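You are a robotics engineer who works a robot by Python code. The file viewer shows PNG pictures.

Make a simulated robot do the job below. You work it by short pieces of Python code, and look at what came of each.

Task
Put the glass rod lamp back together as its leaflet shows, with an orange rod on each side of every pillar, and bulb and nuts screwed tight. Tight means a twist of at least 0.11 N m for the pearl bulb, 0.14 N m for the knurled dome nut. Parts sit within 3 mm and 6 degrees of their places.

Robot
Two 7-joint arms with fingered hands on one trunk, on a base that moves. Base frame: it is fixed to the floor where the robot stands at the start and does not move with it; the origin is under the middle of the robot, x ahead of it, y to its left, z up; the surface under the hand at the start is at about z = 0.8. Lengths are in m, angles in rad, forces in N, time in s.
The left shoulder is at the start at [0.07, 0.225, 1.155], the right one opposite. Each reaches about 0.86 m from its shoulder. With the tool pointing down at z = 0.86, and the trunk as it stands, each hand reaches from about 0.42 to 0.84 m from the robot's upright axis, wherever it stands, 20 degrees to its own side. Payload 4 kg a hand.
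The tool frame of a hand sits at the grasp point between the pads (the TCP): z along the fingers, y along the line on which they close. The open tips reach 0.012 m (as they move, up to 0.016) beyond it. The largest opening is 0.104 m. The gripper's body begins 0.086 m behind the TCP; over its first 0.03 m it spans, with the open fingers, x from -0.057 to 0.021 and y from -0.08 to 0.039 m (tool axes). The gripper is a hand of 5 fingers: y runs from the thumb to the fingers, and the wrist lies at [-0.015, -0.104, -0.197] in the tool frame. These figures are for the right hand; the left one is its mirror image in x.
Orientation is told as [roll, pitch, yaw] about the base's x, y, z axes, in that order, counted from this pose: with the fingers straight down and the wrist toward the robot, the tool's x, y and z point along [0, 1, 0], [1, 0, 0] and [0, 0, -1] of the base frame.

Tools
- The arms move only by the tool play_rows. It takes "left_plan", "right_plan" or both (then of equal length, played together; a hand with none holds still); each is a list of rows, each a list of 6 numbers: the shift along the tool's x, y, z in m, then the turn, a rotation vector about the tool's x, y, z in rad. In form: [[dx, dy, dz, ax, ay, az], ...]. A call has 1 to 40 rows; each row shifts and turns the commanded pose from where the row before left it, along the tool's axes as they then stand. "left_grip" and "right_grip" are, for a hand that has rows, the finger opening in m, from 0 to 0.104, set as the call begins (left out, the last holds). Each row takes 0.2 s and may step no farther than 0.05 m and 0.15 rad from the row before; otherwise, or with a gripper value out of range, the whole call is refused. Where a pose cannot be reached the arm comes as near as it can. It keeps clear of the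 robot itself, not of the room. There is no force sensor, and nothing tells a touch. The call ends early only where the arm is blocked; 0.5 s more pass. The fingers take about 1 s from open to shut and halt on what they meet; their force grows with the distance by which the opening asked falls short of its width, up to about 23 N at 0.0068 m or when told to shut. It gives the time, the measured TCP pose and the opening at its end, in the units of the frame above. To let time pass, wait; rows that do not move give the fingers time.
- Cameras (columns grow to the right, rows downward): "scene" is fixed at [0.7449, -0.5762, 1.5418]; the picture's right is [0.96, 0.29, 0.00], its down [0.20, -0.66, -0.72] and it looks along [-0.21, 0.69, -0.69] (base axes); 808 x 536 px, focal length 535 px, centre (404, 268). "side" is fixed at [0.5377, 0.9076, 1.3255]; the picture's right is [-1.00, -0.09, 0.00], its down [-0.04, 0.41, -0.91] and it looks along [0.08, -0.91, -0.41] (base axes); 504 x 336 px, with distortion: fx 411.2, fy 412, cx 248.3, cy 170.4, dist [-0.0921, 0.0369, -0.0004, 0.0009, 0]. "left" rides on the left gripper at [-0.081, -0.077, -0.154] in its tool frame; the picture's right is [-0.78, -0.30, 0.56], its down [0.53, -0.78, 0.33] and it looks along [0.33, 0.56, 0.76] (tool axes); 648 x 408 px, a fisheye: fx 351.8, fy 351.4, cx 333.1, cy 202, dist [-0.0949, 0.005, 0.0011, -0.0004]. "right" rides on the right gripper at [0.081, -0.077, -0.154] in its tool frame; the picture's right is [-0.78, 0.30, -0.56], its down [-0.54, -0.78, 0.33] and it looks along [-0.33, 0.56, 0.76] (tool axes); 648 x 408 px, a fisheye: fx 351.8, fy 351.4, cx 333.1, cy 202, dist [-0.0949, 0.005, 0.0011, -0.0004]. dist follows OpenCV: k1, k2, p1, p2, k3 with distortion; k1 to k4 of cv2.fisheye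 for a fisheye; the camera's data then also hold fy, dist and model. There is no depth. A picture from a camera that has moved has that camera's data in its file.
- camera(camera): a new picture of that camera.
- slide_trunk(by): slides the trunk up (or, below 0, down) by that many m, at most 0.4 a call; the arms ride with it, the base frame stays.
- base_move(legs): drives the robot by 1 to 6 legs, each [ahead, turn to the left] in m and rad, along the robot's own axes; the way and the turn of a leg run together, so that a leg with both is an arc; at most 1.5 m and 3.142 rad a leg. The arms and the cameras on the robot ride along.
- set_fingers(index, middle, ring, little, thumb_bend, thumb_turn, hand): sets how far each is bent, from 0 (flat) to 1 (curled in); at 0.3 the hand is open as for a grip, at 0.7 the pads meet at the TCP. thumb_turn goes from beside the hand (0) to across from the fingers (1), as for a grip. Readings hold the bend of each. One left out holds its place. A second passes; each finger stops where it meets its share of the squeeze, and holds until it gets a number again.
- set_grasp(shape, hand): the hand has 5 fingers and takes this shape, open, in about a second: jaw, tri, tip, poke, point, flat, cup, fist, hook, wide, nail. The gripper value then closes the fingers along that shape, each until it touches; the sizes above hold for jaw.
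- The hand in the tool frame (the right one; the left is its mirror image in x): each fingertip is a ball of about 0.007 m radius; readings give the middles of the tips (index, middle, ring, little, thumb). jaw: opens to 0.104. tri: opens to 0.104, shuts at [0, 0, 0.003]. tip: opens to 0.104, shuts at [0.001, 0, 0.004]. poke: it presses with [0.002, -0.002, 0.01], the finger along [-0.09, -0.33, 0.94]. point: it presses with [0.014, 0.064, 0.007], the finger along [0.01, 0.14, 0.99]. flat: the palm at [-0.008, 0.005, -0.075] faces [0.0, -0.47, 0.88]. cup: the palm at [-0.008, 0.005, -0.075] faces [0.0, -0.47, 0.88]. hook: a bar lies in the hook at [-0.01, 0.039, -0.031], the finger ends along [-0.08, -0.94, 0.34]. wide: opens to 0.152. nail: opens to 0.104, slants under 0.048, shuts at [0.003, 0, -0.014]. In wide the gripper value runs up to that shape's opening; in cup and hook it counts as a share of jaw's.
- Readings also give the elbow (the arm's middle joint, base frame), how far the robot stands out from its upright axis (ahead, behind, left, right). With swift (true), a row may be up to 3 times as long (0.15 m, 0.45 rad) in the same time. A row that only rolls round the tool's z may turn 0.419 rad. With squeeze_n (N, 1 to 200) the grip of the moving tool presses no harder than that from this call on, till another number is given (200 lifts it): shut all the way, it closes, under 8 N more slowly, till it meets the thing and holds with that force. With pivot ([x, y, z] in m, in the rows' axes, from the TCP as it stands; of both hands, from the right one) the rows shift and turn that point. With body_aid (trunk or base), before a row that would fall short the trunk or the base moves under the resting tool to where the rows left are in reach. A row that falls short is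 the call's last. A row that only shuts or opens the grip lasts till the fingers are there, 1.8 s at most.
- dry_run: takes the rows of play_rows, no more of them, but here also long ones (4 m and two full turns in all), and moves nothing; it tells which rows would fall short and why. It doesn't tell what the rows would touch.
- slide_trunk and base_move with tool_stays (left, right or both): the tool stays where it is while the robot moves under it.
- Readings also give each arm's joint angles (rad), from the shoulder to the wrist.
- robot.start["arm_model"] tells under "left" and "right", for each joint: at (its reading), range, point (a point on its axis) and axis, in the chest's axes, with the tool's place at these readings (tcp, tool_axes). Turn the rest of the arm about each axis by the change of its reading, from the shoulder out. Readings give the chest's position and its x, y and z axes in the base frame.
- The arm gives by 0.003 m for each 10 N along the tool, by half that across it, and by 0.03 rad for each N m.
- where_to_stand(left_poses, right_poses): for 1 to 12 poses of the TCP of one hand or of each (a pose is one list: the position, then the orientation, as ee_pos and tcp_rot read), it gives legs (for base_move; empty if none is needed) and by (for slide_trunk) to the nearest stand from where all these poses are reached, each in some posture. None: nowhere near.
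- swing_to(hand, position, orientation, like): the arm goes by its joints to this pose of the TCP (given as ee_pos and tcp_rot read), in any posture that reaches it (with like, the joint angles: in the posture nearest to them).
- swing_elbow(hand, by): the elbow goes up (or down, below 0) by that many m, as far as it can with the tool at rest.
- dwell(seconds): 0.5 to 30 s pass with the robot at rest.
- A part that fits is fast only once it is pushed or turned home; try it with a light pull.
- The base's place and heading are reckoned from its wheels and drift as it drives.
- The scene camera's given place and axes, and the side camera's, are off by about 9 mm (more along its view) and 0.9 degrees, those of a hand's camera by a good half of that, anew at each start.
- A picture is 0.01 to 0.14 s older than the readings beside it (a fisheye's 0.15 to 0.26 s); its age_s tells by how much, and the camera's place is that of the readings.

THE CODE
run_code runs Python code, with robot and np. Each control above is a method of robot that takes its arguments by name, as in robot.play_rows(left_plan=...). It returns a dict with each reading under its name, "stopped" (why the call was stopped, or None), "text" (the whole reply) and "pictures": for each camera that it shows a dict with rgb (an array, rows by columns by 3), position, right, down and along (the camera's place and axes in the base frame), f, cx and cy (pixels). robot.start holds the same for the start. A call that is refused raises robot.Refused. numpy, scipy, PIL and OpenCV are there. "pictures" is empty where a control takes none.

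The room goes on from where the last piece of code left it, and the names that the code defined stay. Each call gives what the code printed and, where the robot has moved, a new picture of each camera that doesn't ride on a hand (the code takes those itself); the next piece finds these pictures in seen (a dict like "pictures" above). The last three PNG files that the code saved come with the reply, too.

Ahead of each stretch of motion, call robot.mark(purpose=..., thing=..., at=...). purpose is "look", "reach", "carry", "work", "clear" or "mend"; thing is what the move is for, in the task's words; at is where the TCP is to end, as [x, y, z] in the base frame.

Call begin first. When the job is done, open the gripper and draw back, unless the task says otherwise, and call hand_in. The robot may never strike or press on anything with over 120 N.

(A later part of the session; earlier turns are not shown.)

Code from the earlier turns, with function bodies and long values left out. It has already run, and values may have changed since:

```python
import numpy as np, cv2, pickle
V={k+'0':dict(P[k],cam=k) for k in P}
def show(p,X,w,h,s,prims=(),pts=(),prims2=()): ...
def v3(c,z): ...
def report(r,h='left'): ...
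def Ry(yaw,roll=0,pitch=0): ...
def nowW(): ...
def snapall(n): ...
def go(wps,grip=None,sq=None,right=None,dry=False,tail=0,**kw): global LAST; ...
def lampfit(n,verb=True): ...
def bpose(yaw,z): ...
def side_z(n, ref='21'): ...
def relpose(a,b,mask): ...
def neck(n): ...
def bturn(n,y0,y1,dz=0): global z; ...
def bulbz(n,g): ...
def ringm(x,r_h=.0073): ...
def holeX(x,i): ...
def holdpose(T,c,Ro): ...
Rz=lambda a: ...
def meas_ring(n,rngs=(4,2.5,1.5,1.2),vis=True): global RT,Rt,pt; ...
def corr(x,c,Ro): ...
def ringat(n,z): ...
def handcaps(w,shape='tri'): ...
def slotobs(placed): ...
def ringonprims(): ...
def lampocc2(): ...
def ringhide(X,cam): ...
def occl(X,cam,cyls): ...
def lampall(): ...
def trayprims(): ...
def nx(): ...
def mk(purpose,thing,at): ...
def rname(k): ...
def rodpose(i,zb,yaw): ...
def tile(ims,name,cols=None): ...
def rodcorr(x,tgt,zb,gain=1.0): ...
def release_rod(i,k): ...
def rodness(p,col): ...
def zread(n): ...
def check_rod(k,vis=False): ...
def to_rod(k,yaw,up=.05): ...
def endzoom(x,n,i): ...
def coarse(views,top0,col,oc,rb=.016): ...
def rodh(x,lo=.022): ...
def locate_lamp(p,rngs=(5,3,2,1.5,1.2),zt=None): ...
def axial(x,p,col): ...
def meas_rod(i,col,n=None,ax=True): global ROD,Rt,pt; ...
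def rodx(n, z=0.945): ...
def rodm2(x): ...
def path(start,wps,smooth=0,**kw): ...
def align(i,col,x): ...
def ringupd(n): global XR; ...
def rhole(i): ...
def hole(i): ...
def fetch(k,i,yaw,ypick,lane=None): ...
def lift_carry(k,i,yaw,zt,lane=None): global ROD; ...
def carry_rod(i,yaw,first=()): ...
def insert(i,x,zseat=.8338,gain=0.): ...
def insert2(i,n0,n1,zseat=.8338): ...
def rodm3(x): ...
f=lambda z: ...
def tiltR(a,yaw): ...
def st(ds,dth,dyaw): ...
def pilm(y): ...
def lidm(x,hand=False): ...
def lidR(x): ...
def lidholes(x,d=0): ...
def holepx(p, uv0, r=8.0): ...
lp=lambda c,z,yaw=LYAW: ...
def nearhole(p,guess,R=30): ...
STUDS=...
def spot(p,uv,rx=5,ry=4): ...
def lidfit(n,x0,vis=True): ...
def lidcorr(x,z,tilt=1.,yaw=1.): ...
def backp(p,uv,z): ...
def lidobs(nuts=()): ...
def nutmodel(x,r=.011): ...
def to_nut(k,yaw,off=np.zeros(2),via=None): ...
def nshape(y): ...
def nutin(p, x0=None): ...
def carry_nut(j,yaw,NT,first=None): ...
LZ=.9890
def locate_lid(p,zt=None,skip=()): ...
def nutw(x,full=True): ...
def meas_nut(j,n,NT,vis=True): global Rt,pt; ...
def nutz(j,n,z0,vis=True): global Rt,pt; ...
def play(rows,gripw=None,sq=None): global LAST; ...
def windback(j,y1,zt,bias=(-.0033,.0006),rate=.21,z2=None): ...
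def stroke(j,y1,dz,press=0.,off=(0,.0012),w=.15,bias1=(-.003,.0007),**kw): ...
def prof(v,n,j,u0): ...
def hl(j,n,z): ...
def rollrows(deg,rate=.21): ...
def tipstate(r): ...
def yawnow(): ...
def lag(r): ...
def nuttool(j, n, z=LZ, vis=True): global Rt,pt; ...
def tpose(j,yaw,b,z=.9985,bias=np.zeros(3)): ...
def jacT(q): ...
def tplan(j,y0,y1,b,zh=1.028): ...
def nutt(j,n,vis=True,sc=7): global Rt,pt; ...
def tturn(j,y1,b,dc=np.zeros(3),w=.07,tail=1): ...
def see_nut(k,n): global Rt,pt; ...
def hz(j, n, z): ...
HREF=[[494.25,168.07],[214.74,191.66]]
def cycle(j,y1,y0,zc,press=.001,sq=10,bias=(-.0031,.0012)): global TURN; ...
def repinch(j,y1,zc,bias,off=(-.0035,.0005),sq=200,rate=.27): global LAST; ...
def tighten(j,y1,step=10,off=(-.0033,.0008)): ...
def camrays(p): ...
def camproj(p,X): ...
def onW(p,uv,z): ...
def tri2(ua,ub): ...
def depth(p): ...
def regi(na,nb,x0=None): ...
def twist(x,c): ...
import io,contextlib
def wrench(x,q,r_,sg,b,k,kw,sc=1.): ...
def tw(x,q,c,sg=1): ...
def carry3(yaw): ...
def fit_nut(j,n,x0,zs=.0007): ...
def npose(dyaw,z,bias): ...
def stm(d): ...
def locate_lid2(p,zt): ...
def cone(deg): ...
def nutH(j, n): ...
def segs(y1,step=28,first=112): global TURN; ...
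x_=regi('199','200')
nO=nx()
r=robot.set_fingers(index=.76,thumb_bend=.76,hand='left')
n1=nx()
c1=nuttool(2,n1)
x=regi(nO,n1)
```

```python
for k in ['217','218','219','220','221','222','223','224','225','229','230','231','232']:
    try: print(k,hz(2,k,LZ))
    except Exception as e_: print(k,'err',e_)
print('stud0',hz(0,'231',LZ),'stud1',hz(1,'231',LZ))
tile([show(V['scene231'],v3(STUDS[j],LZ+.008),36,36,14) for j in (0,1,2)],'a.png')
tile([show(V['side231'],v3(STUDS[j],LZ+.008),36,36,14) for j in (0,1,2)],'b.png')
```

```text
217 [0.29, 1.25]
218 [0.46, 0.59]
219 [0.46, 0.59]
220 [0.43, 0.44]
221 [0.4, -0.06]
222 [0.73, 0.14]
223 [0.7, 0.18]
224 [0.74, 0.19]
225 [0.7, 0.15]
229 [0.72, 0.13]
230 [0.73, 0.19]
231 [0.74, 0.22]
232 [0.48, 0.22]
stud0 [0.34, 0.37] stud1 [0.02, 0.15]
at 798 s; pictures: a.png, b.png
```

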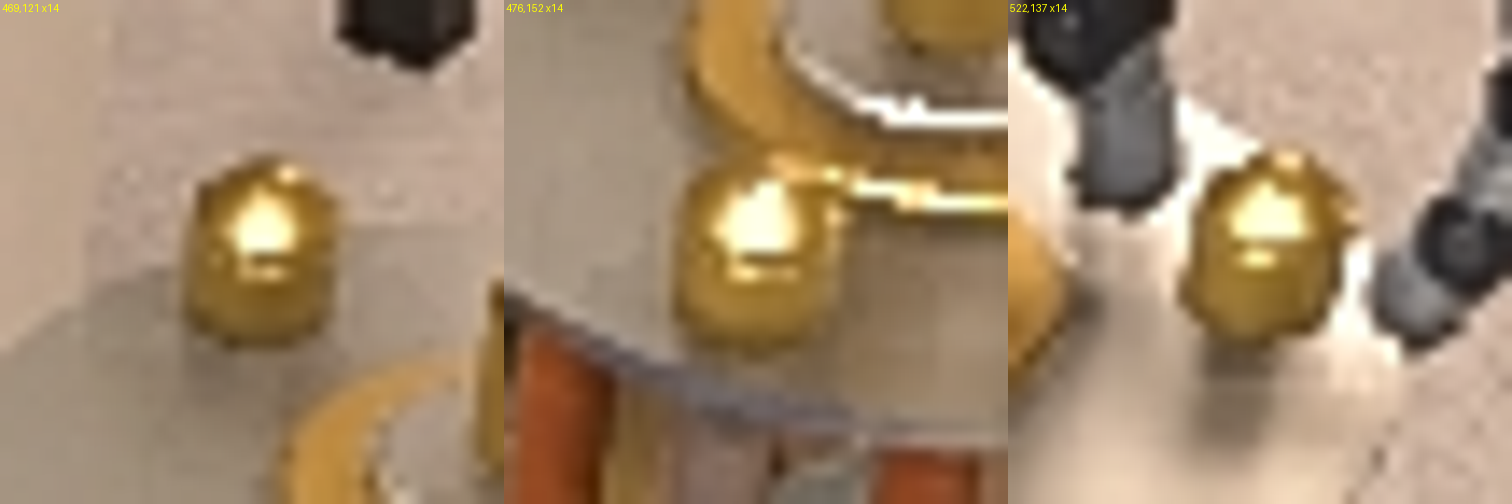

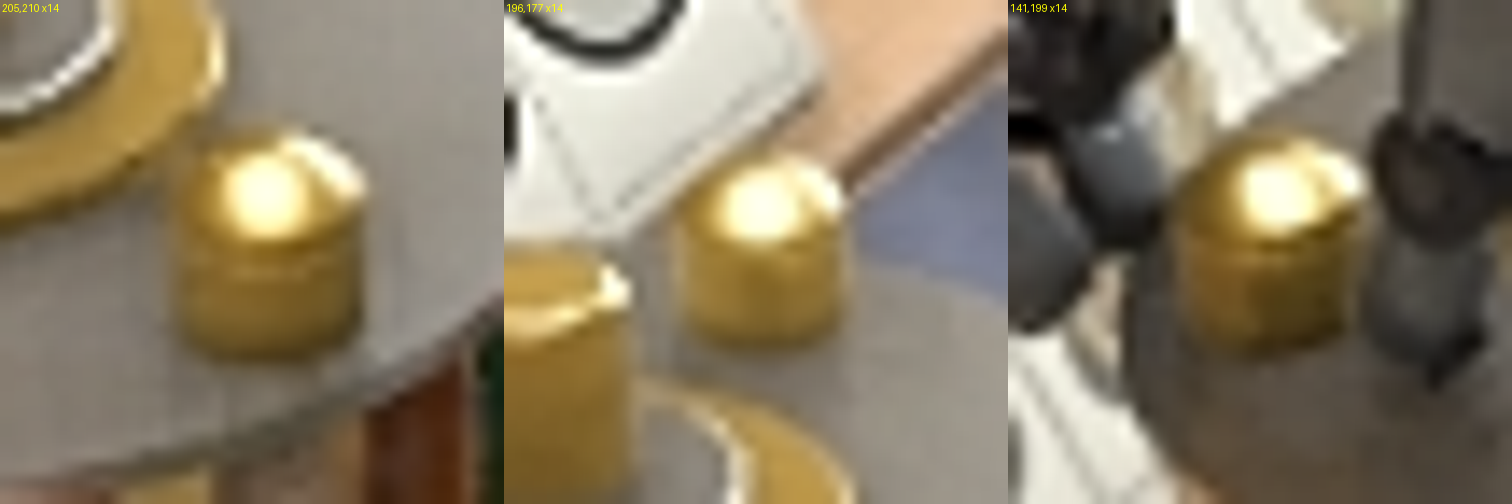

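```python
r=stroke(2,-35,0,off=(-.0056,.0012),bias1=None,w=.11,tail=4); print(tipstate(r))
n0=nx(); snapall(n0); c0_=nuttool(2,n0)
```

```text
t=799.6 stop=None left W=[0.733  0.3728 1.0016] rpy=[ -0.   -0.2 -34.2] w=0.0116 err=[-2.9  6.7  0.1 -2.5 -3.3 13.7] q=[1.408, 1.485, -1.532, 1.103, 2.007, -0.909, -0.681]
[[-7.0, 17.7, 3.6], [8.7, 22.5, 3.9], [0.3, -6.7, 1.3]]
nut off stud [0.3 0.5] axis in tool [-9.1  5.1  3.2] bias [-4.1  5.5  0.7] tips [[-7.0, 17.7, 3.6], [8.7, 22.5, 3.9], [0.3, -6.7, 1.3]] ang [  9.  46. 141.] dist [12.8 24.9 15.1] yaw -34.13 -35.0
at 800 s; pictures: scene, side, h.png
```

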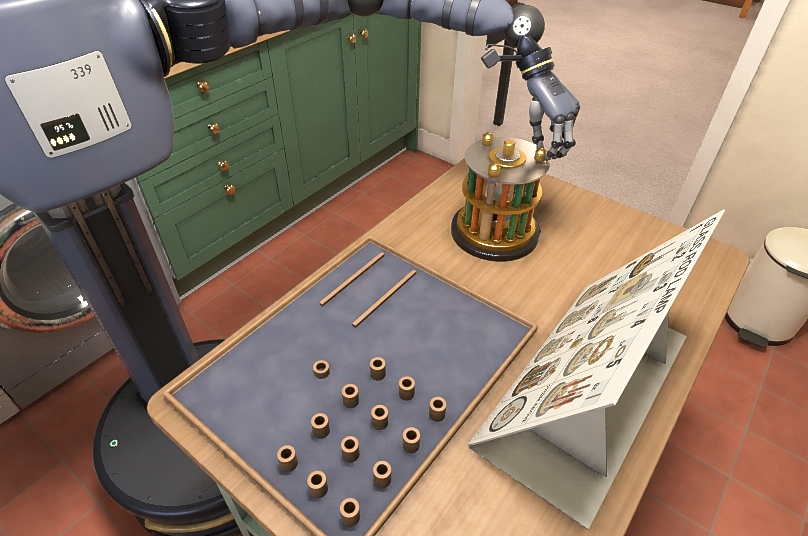

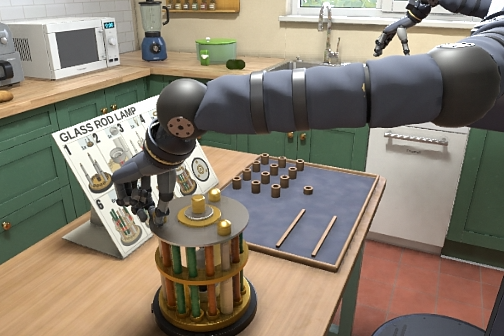

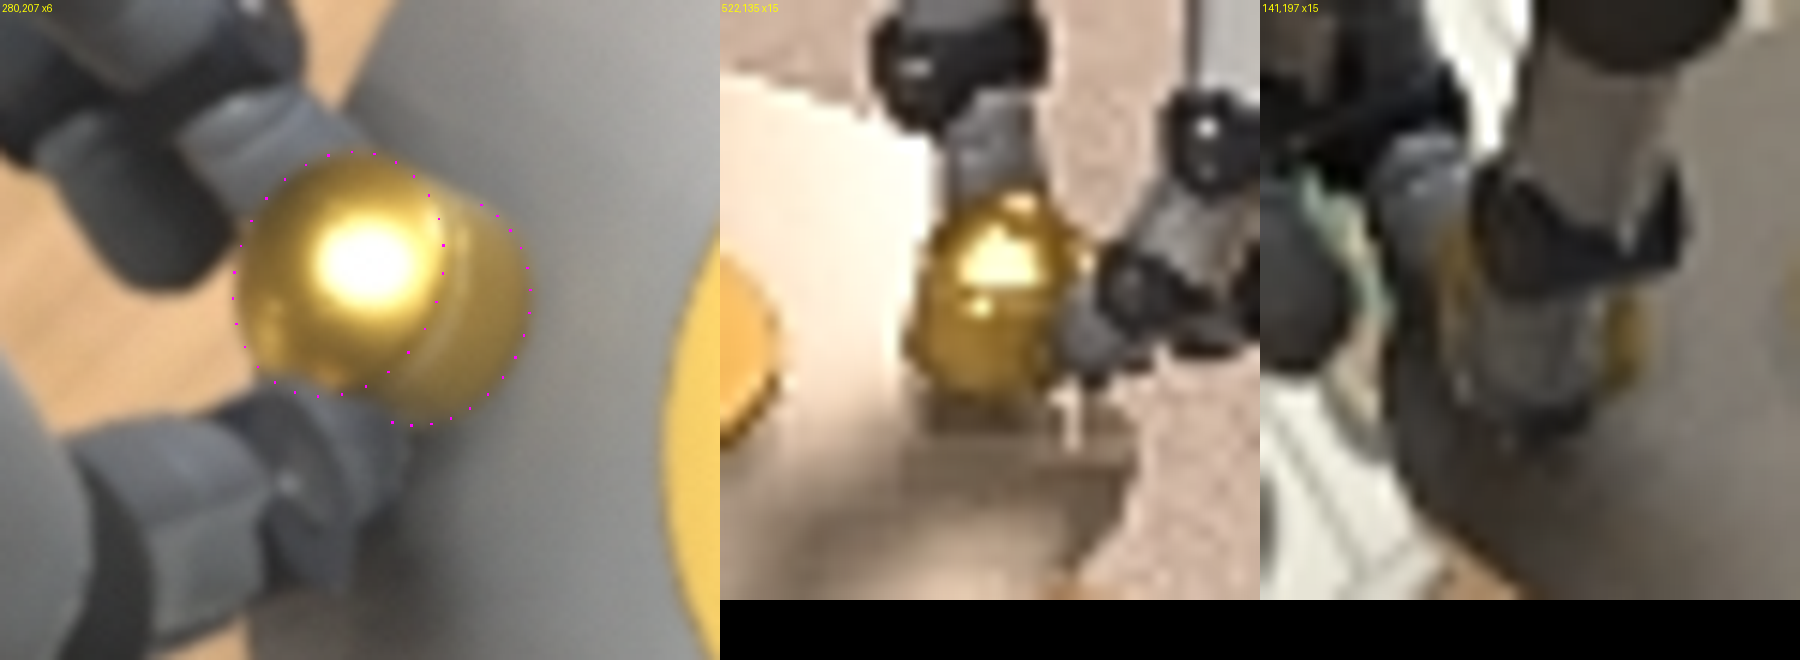

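```python
mk('clear','knurled dome nut',nowW()[0])
r=play([[0.]*6]*9,.031); n=nx(); snapall(n); x=regi(n0,n); print('twist',tw(x,r['left_joint angles'],c0_), twist(x,c0_)); c=nuttool(2,n); lampfit(n)
```

```text
t=801.5 stop=None left W=[0.7341 0.3666 1.0019] rpy=[ -0.1  -0.4 -34.6] w=0.0338 err=[-1.9  0.5  0.4 -5.3 -3.8  6.7] q=[1.408, 1.482, -1.531, 1.105, 2.011, -0.911, -0.682]
233 234 hand moved (tool axes) mm [-3.08  3.05 -0.37] mrad [-0.79 -1.3   6.48] [18002  9443 17199     0 10234] res 0.0071
force on hand [ 12.  -10.9   0.5] couple [ -47.  -14. -145.]
force on hand [ 20.5 -20.3   1.2] couple N mm [ -41.  -29. -297.]
twist 0.145 0.29735507048369064
nut off stud [0.8 0.4] axis in tool [-6.1  2.2  3.6] bias [-2.9  1.3  1.1] tips [[-9.1, 22.9, 3.5], [8.7, 22.5, 3.9], [-0.3, -24.3, 2.8]] ang [ -8.  36. 168.] dist [20.9 25.1 27.2] yaw -34.5 -35.0
lamp moved by [-0.5 -0.5] mm -0.65 deg
at 802 s; pictures: scene, side, h.png
```

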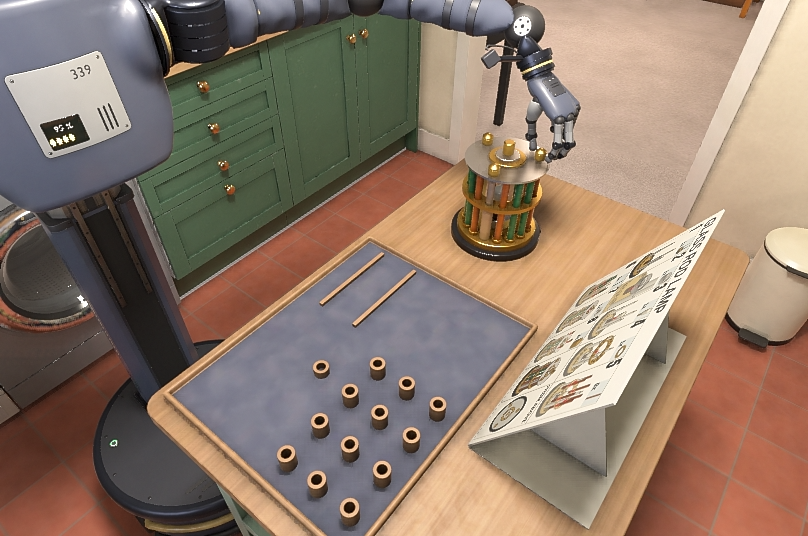

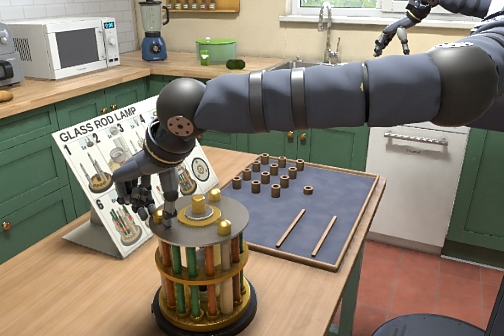

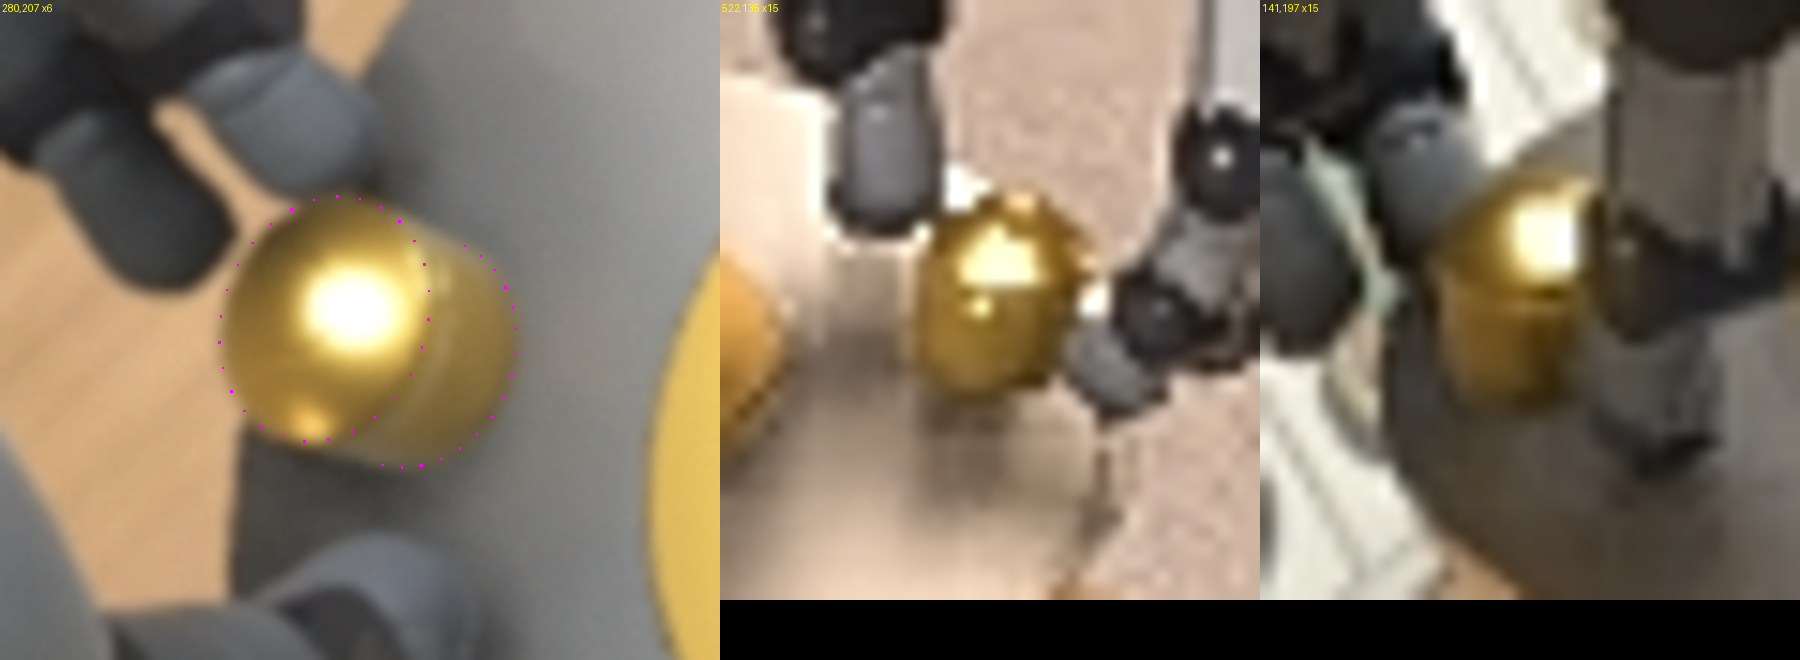

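```python
mk('work','knurled dome nut',v3(STUDS[2][:2],1.003))
r=play([[-.0013,.0005,0.0002,0.,0.,0.]]+[[0.]*6]*3)
nO=nx(); snapall(nO); c=nuttool(2,nO,vis=False)
if -.0055<c[0]<-.0037:
    r=robot.set_fingers(index=.76,thumb_bend=.76,hand='left'); LAST=r; report(r); print(tipstate(r), r['left_bend'])
    n1=nx(); snapall(n1); c1=nuttool(2,n1); x=regi(nO,n1); print(tw(x,r['left_joint angles'],c1,-1), twist(-x,c1))
```

```text
t=802.4 stop=None left W=[0.7337 0.3666 1.0024] rpy=[ -0.1  -0.4 -34.6] w=0.0338 err=[-1.9  1.8  1.1 -5.3 -3.8  6.7] q=[1.407, 1.484, -1.531, 1.112, 2.007, -0.908, -0.677]
nut off stud [0.8 0.5] axis in tool [-4.9  2.1  3.3] bias [-3.1  1.6  0.9] tips [[-9.1, 22.9, 3.5], [8.7, 22.5, 3.9], [-0.3, -24.3, 2.8]] ang [-11.  34. 170.] dist [21.3 24.5 26.8] yaw -34.53 -35.0
t=803.7 stop=None left W=[0.7308 0.3695 1.0019] rpy=[ -0.1  -0.2 -34.5] w=0.0145 err=[-4.8  4.7  0.6 -3.3 -2.7  8.7] q=[1.407, 1.485, -1.531, 1.112, 2.004, -0.909, -0.674]
[[-7.0, 18.9, 4.6], [8.7, 22.5, 3.9], [-0.2, -10.0, 2.9]] [0.61, 0.58, 0.95, 0.96, 0.69, 1.0]
nut off stud [0.5 0.7] axis in tool [-6.1  5.1  3.2] bias [-5.2  4.6  0.9] tips [[-7.0, 18.9, 4.6], [8.7, 22.5, 3.9], [-0.2, -10.0, 2.9]] ang [ -4.  40. 159.] dist [13.8 22.8 16.2] yaw -34.21 -35.0
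235 236 hand moved (tool axes) mm [ 1.29 -3.2   0.37] mrad [ 1.61  0.01 -3.17] [18213  9555 18294     0 11306] res 0.0055
force on hand [  2.9 -13.6  -0.1] couple [ -34.  -16. -101.]
force on hand [  8.6 -21.3   1.2] couple N mm [ -17.  -33. -192.]
0.101 0.1919946102638193
at 804 s; pictures: scene, side, h.png
```

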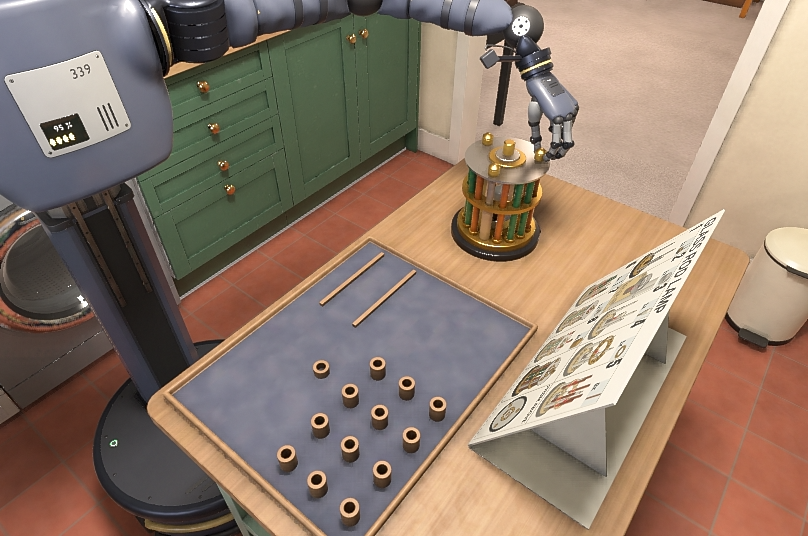

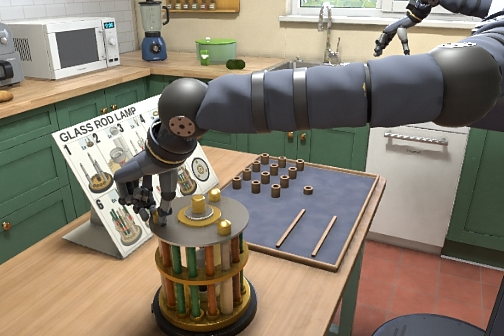

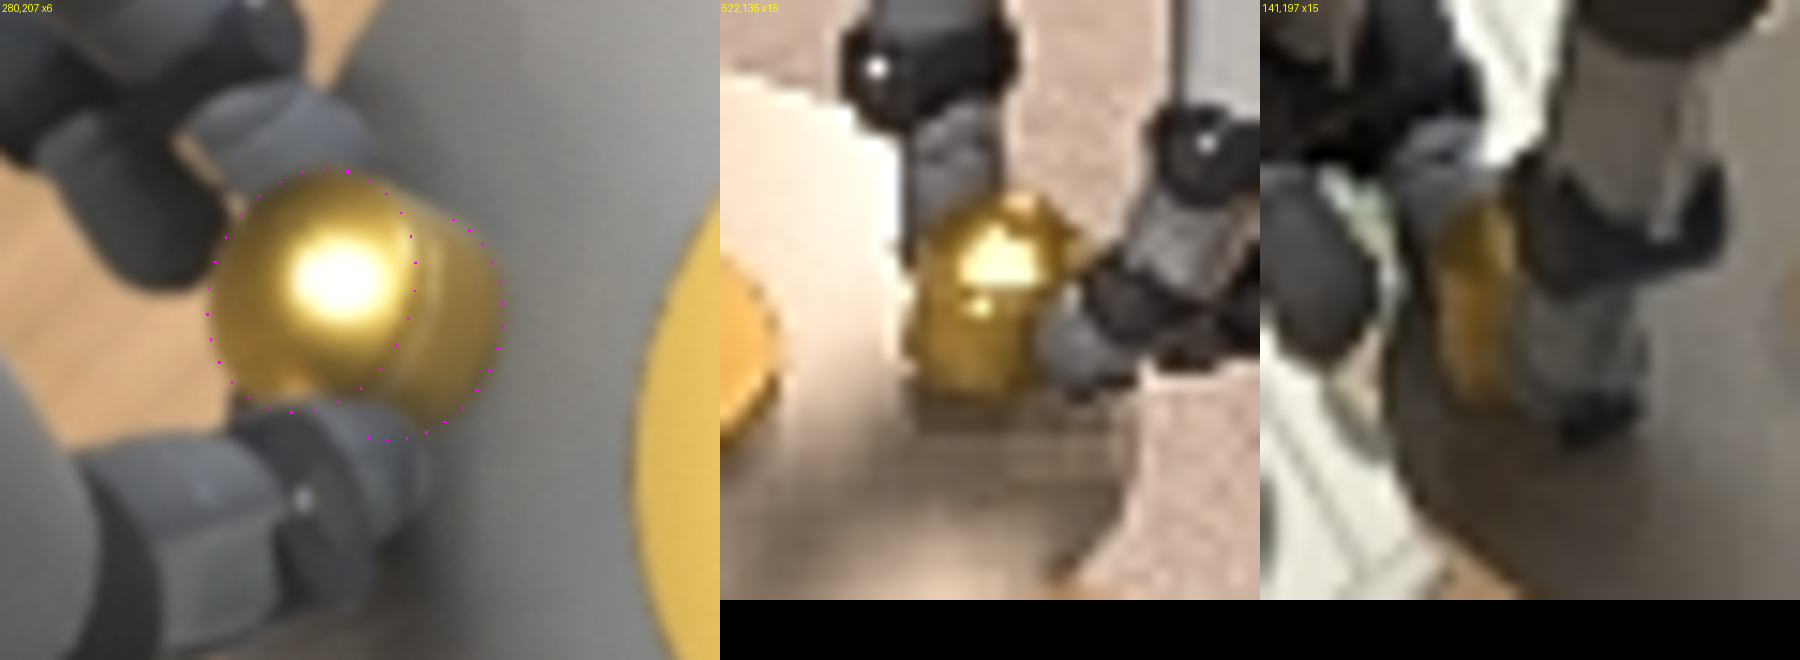

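```python
r=stroke(2,-55,0,off=(-.0049,.0018),bias1=None,w=.11,tail=4); print(tipstate(r))
n0=nx(); snapall(n0); c0_=nuttool(2,n0)
```

```text
t=805.6 stop=None left W=[0.7349 0.3683 1.0028] rpy=[  0.1   0.2 -54.3] w=0.0146 err=[-2.4  4.3  1.5  4.2  0.6 11.8] q=[1.381, 1.356, -1.468, 0.829, 2.18, -1.176, -1.164]
[[-6.0, 20.0, 3.5], [8.7, 22.5, 3.9], [-3.6, -8.9, 2.9]]
nut off stud [ 0.4 -0.4] axis in tool [-5.9  5.6  2.8] bias [-4.7  4.3  0.6] tips [[-6.0, 20.0, 3.5], [8.7, 22.5, 3.9], [-3.6, -8.9, 2.9]] ang [ -1.  41. 171.] dist [14.4 22.3 14.7] yaw -54.28 -55.0
at 806 s; pictures: scene, side, h.png
```

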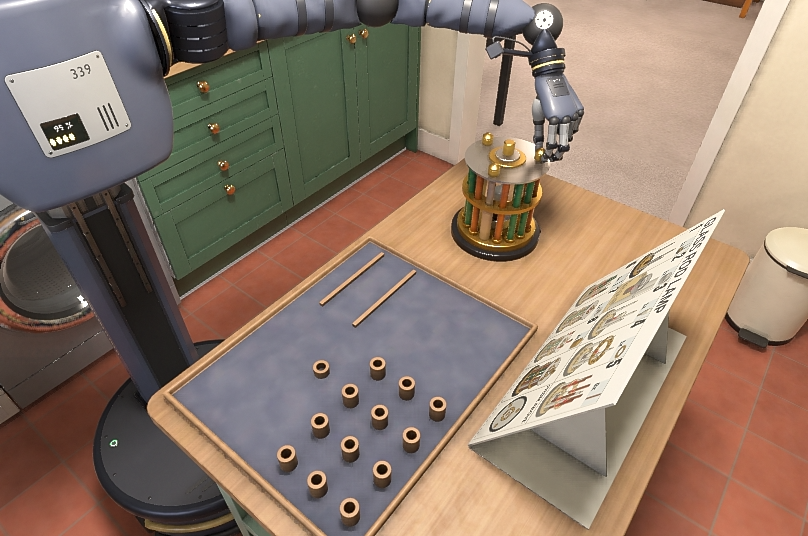

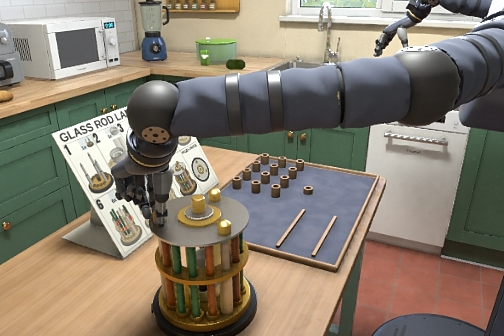

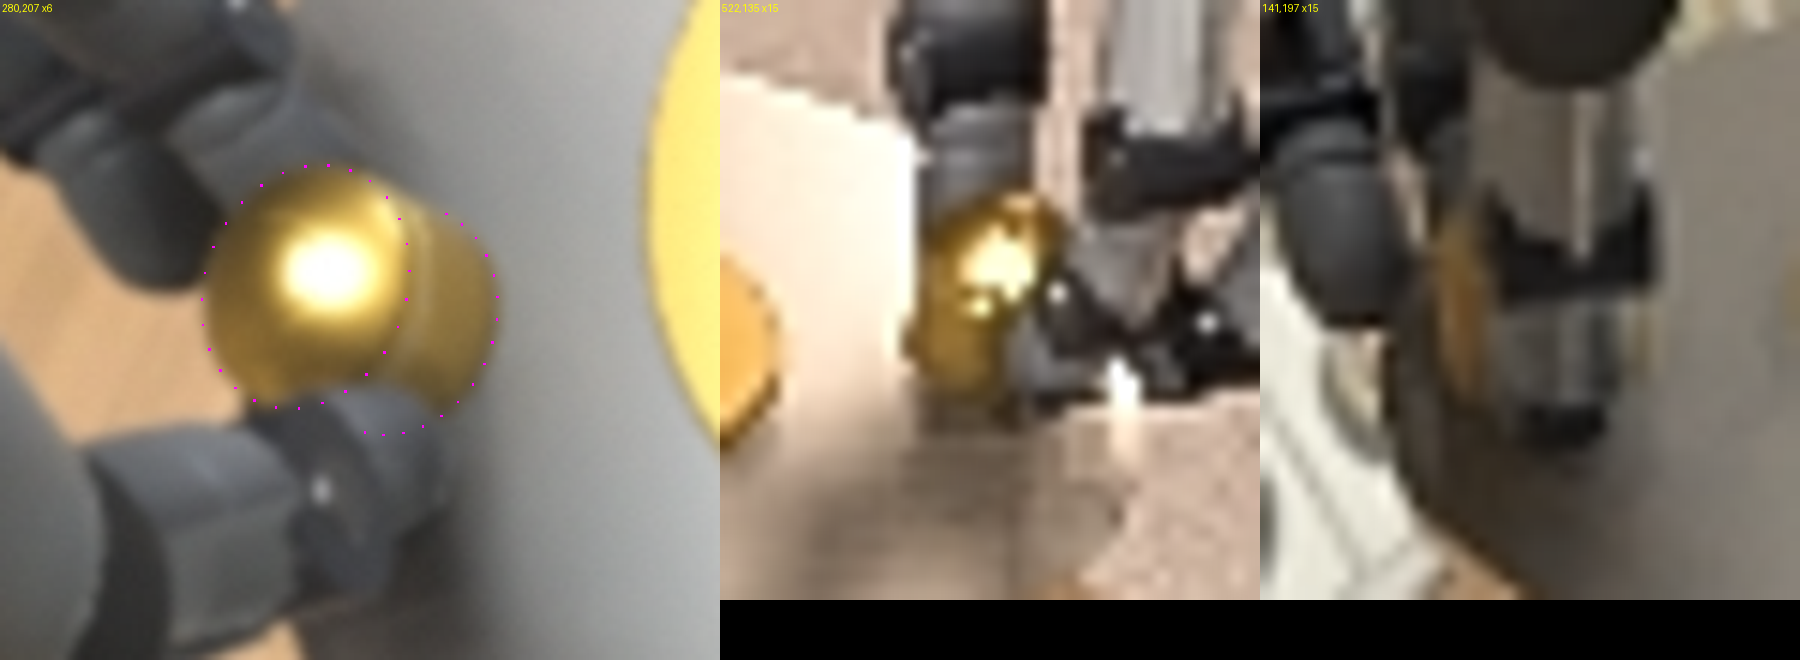

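```python
nB=n0
r=robot.set_fingers(index=.76,hand='left'); LAST=r; report(r); print(tipstate(r), r['left_bend'])
n1=nx(); snapall(n1); c1=nuttool(2,n1); x=regi(nB,n1); print(tw(x,r['left_joint angles'],c1,-1), twist(-x,c1))
```

```text
t=806.6 stop=None left W=[0.7326 0.3704 1.0028] rpy=[  0.1  -0.  -54.4] w=0.0152 err=[-4.7  6.4  1.5  1.  -1.7 10.8] q=[1.381, 1.356, -1.466, 0.826, 2.183, -1.178, -1.169]
[[-7.5, 21.2, 6.6], [8.7, 22.5, 3.9], [-3.2, -8.2, 2.9]] [0.58, 0.58, 0.95, 0.96, 0.71, 1.0]
nut off stud [ 0.2 -0.3] axis in tool [-6.   6.8  3.3] bias [-5.6  5.5  1. ] tips [[-7.5, 21.2, 6.6], [8.7, 22.5, 3.9], [-3.2, -8.2, 2.9]] ang [ -6.  43. 169.] dist [14.5 21.5 15.3] yaw -54.21 -55.0
237 238 hand moved (tool axes) mm [ 0.03 -1.45 -0.73] mrad [-2.43 -0.94  1.3 ] [14774  8133 24675     0 15601] res 0.0047
force on hand [-1.1 -6.2 -2.4] couple [-93. -15.  30.]
force on hand [ 0.2 -9.7 -2.4] couple N mm [-94. -17. -14.]
-0.03 0.013546383633548416
at 807 s; pictures: scene, side, h.png
```

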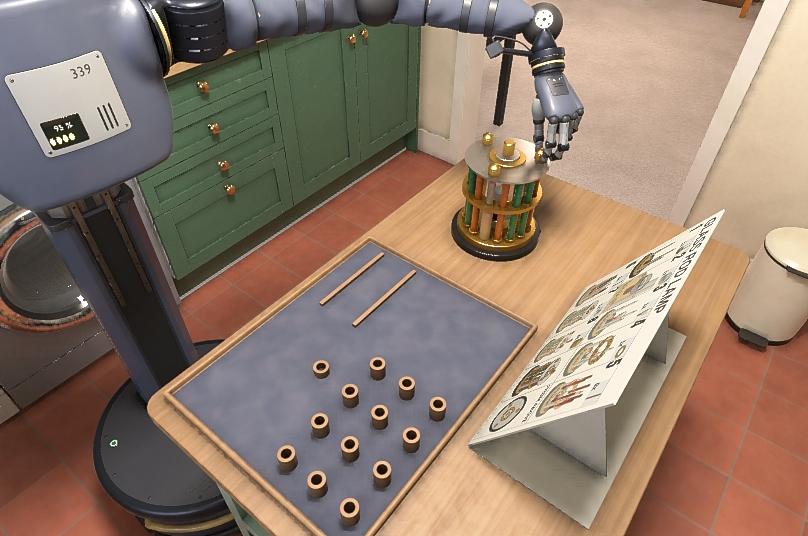

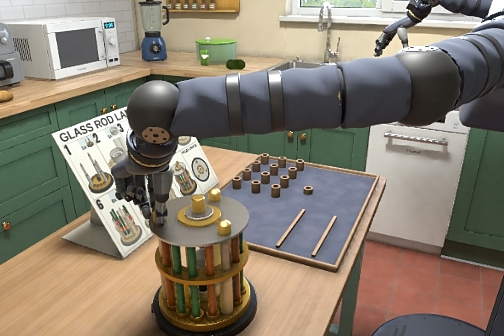

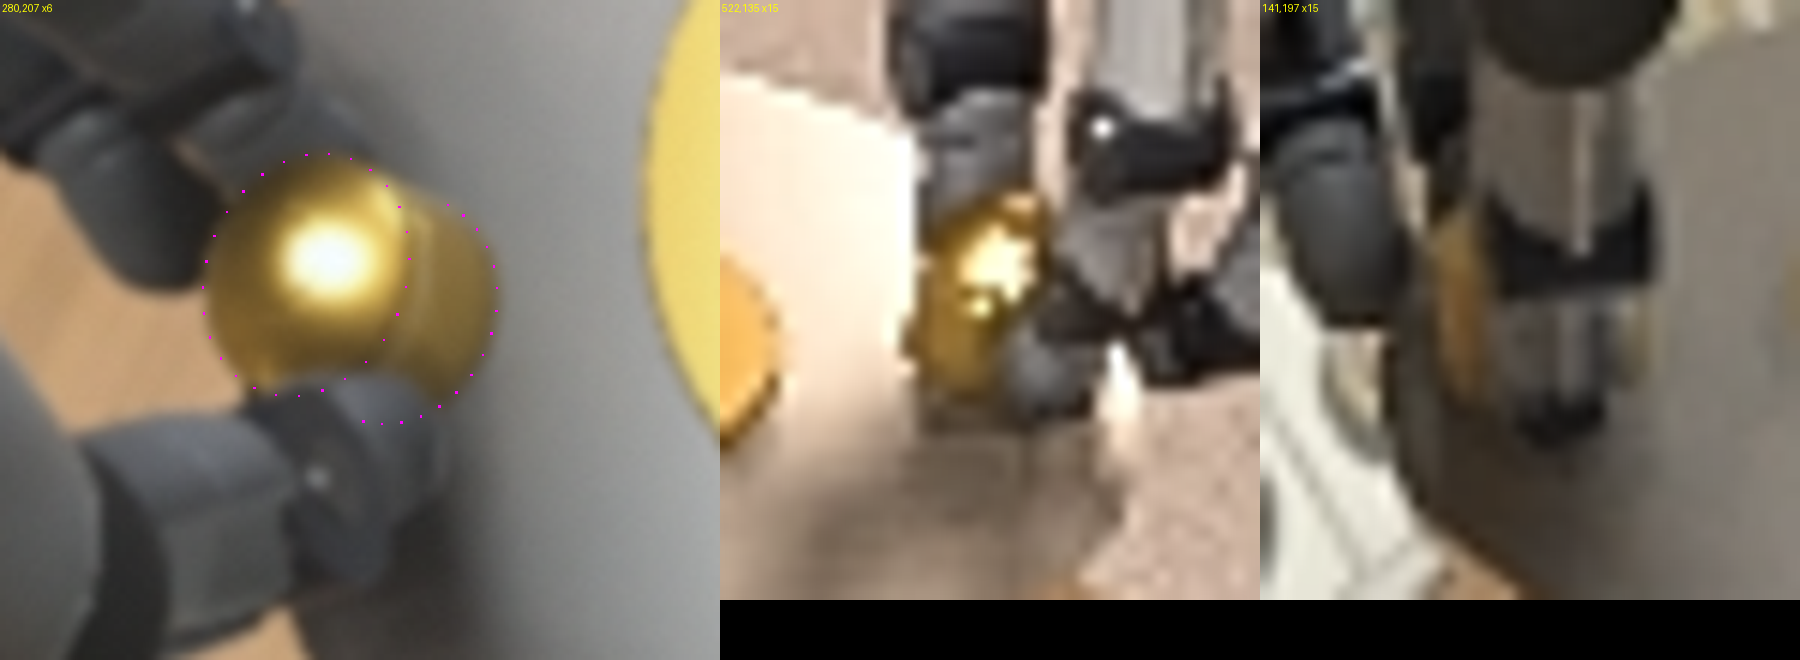

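```python
r=play([[0.,-.002,0.,0.,0.,0.],[-.001,-.002,0.,0.,0.,0.],[-.0015,0.,0.,0.,0.,0.],[-.0015,0.,0.,0.,0.,0.]]+[[0.]*6]*4); print(tipstate(r))
n0=nx(); snapall(n0); c0_=nuttool(2,n0); x=regi(n1,n0)
```

```text
t=808.3 stop=None left W=[0.731  0.3708 1.0028] rpy=[  0.2  -0.4 -54.2] w=0.0152 err=[-0.6  5.8  1.5 -2.8 -6.7 13.8] q=[1.372, 1.379, -1.463, 0.862, 2.19, -1.161, -1.159]
[[-6.6, 22.2, 6.3], [8.7, 22.5, 3.9], [-1.4, -7.0, 3.3]]
nut off stud [ 0.4 -0. ] axis in tool [-3.6  8.2  3.6] bias [-2.6  4.4  1.3] tips [[-6.6, 22.2, 6.3], [8.7, 22.5, 3.9], [-1.4, -7.0, 3.3]] ang [-12.  41. 172.] dist [14.3 18.9 15.4] yaw -53.95 -55.0
238 239 hand moved (tool axes) mm [-2.29 -1.38  0.19] mrad [-7.95  1.28 -4.47] [14987  7963 24715     0 16980] res 0.0055
at 808 s; pictures: scene, side, h.png
```

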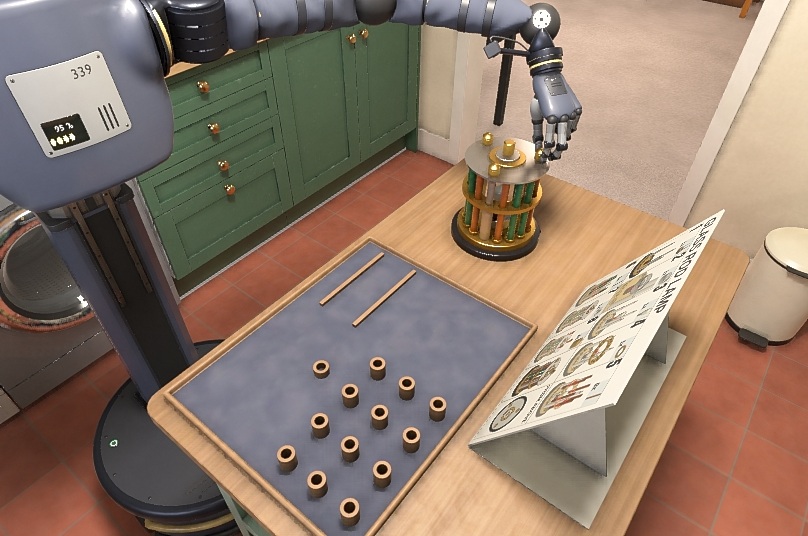

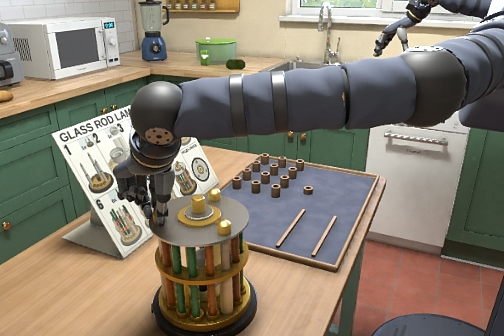

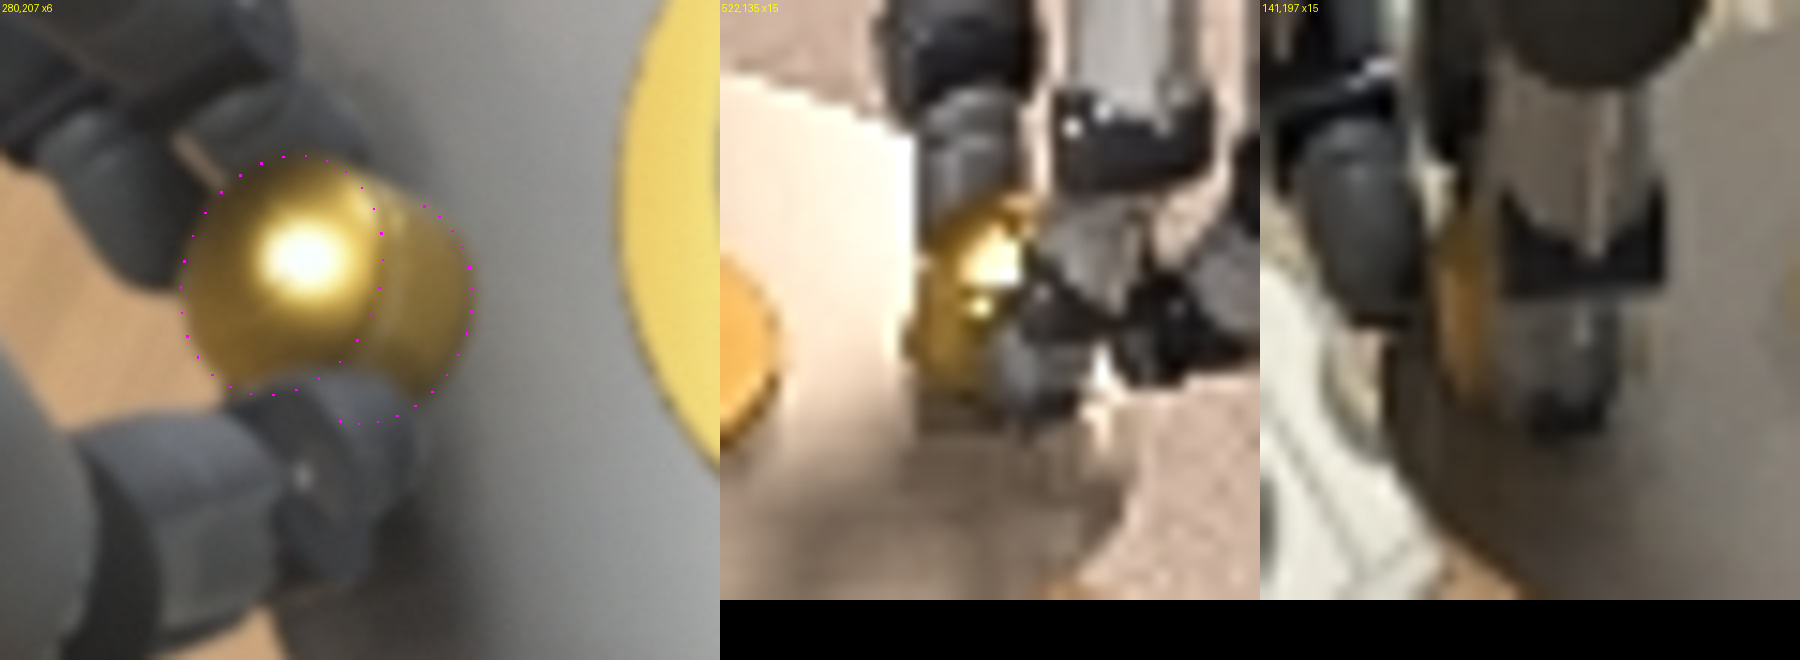

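```python
mk('clear','knurled dome nut',nowW()[0])
r=play([[0.]*6]*9,.036); n=nx(); snapall(n); x=regi(n0,n); print('twist',tw(x,r['left_joint angles'],c0_), twist(x,c0_)); c=nuttool(2,n); lampfit(n)
xl=x.copy(); ql=r['left_joint angles']; cl=c0_.copy()
```

```text
t=811.5 stop=None left W=[0.7296 0.3659 1.0038] rpy=[  0.1   0.1 -54.7] w=0.0386 err=[-2.1  0.9  2.5  2.6 -0.5  5.8] q=[1.374, 1.377, -1.464, 0.869, 2.182, -1.166, -1.155]
239 240 hand moved (tool axes) mm [-2.93  2.23  0.84] mrad [ 8.81 -1.73  8.1 ] [14979  8140 24700     0 16723] res 0.0058
force on hand [14.9 -7.2 -1.9] couple [-298.   -2.  -82.]
force on hand [ 19.6 -14.9  -2.8] couple N mm [-315.    9. -163.]
twist 0.082 0.16322087093821294
nut off stud [ 0.5 -0.2] axis in tool [-0.6  6.4  3.1] bias [-3.8  1.   0.8] tips [[-9.1, 26.0, 2.4], [9.4, 24.8, 4.0], [-0.3, -25.5, 2.8]] ang [-24.  29. 180.] dist [21.3 20.9 31.9] yaw -54.52 -55.0
lamp moved by [-0.5 -0.6] mm -0.69 deg
at 812 s; pictures: scene, side, h.png
```

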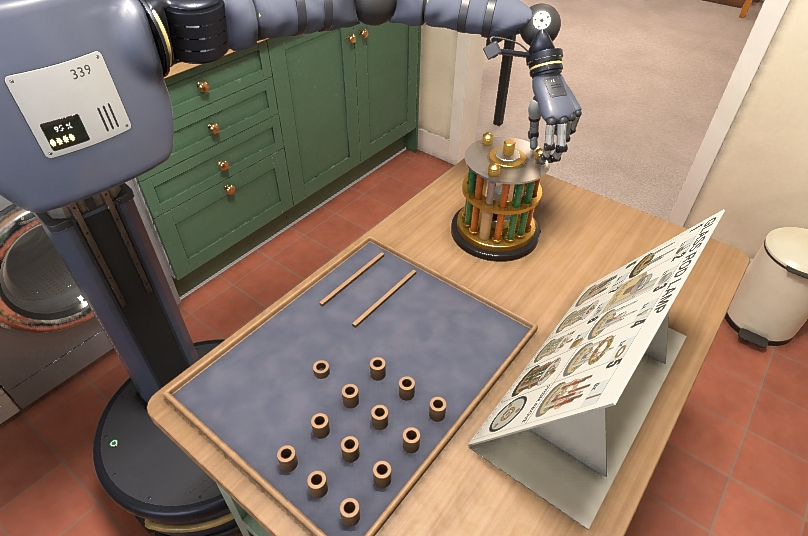

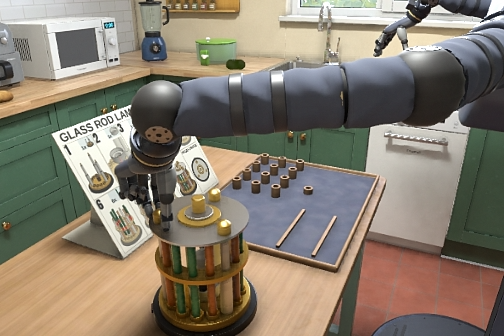

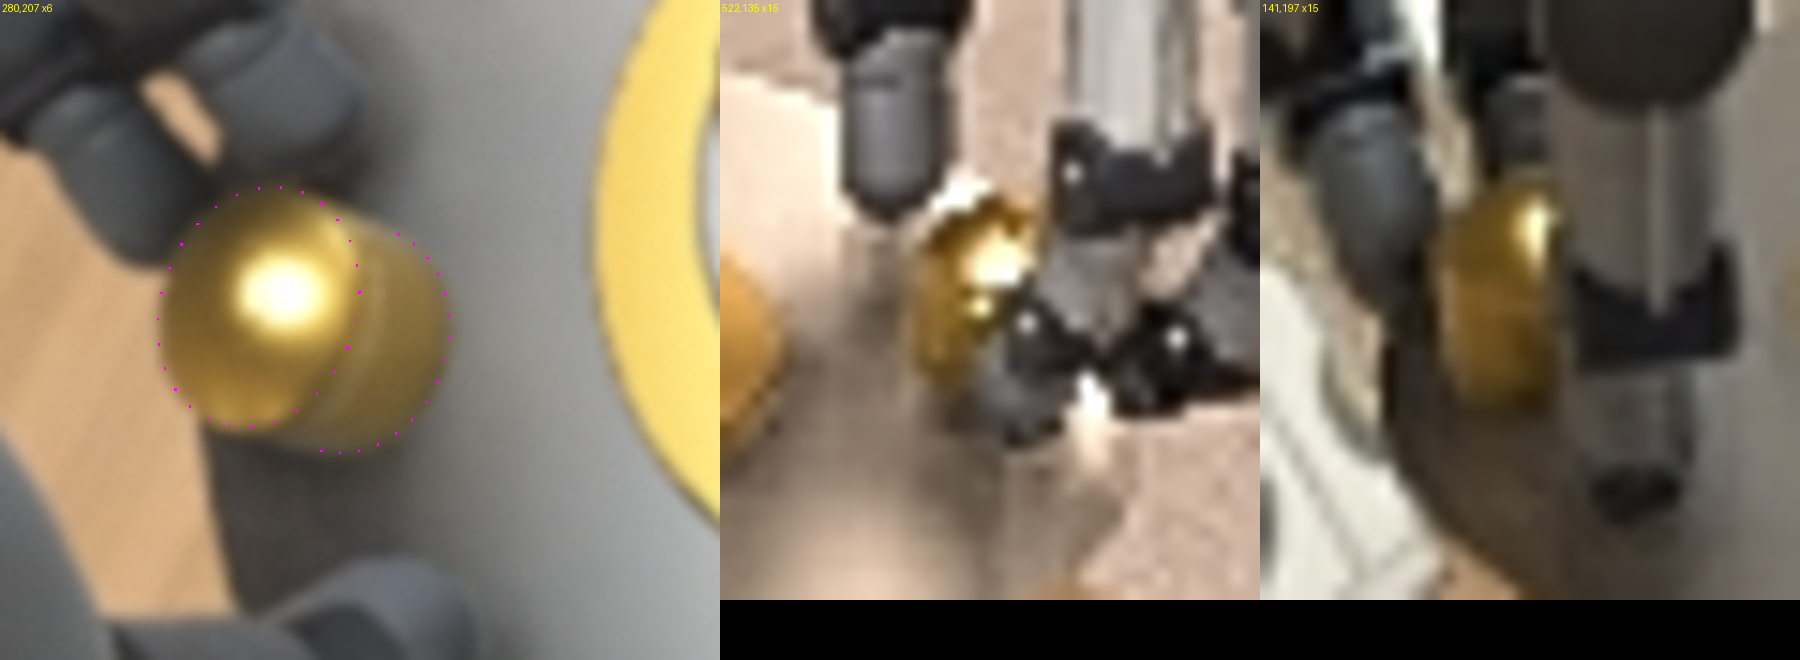

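```python
with contextlib.redirect_stdout(io.StringIO()):
    d1=regi('237','238'); d2=regi('238','239')
x237=-xl-(d2-np.array([-4,-4,0,0,0,0]))-d1
print('state 237',np.round(x237,2)); print(tw(-x237,ql,np.array([-.0059,.0056])), twist(-x237,np.array([-.0059,.0056])))
pc,Rc_=nowW(); print(pc,yawnow())
# commanded pose that gave nut=(-5.6,1.2) at yaw -17 and (-4.9,2.1) at yaw -35
oT=np.array([-.0046,.0020,0]); nutc=STUDS[2][:2]+np.array([.0003,.0006]); bs=np.array([-.0030,.0012])
p1=v3(nutc-bs,1.0013)-Ry(-15)@oT
o0=(v3(nutc-bs,pc[2])-pc)@Rc_; print('start offset',np.round(1000*o0,1))
wp=[]
for t in (.25,.5,.75,1.):
    R=Ry(yawnow()+(-15-yawnow())*t); o=o0+(oT-o0)*min(1,t*1.5); wp.append((v3(nutc-bs,1.0013)-R@o,R))
print([np.round(w[0],4) for w in wp]); go(wp,w=.14,tail=3,dry=True);
```

```text
state 237 [ 1.19 -3.4  -0.31  1.57  1.39 -4.93]
force on hand [  4.2 -13.1  -1.4] couple [ -12.   38. -130.]
force on hand [  7.9 -22.7  -1. ] couple N mm [ -10.   29. -254.]
0.13 0.2539087924559001
[0.7317 0.365  1.0013] -55.00000000000001
start offset [-1.   5.3 -0. ]
[array([0.7327, 0.3646, 1.0013]), array([0.7337, 0.3647, 1.0013]), array([0.7341, 0.3651, 1.0013]), array([0.7332, 0.3651, 1.0013])]
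9 rows every row is in reach
at 812 s; pictures: scene, side
```

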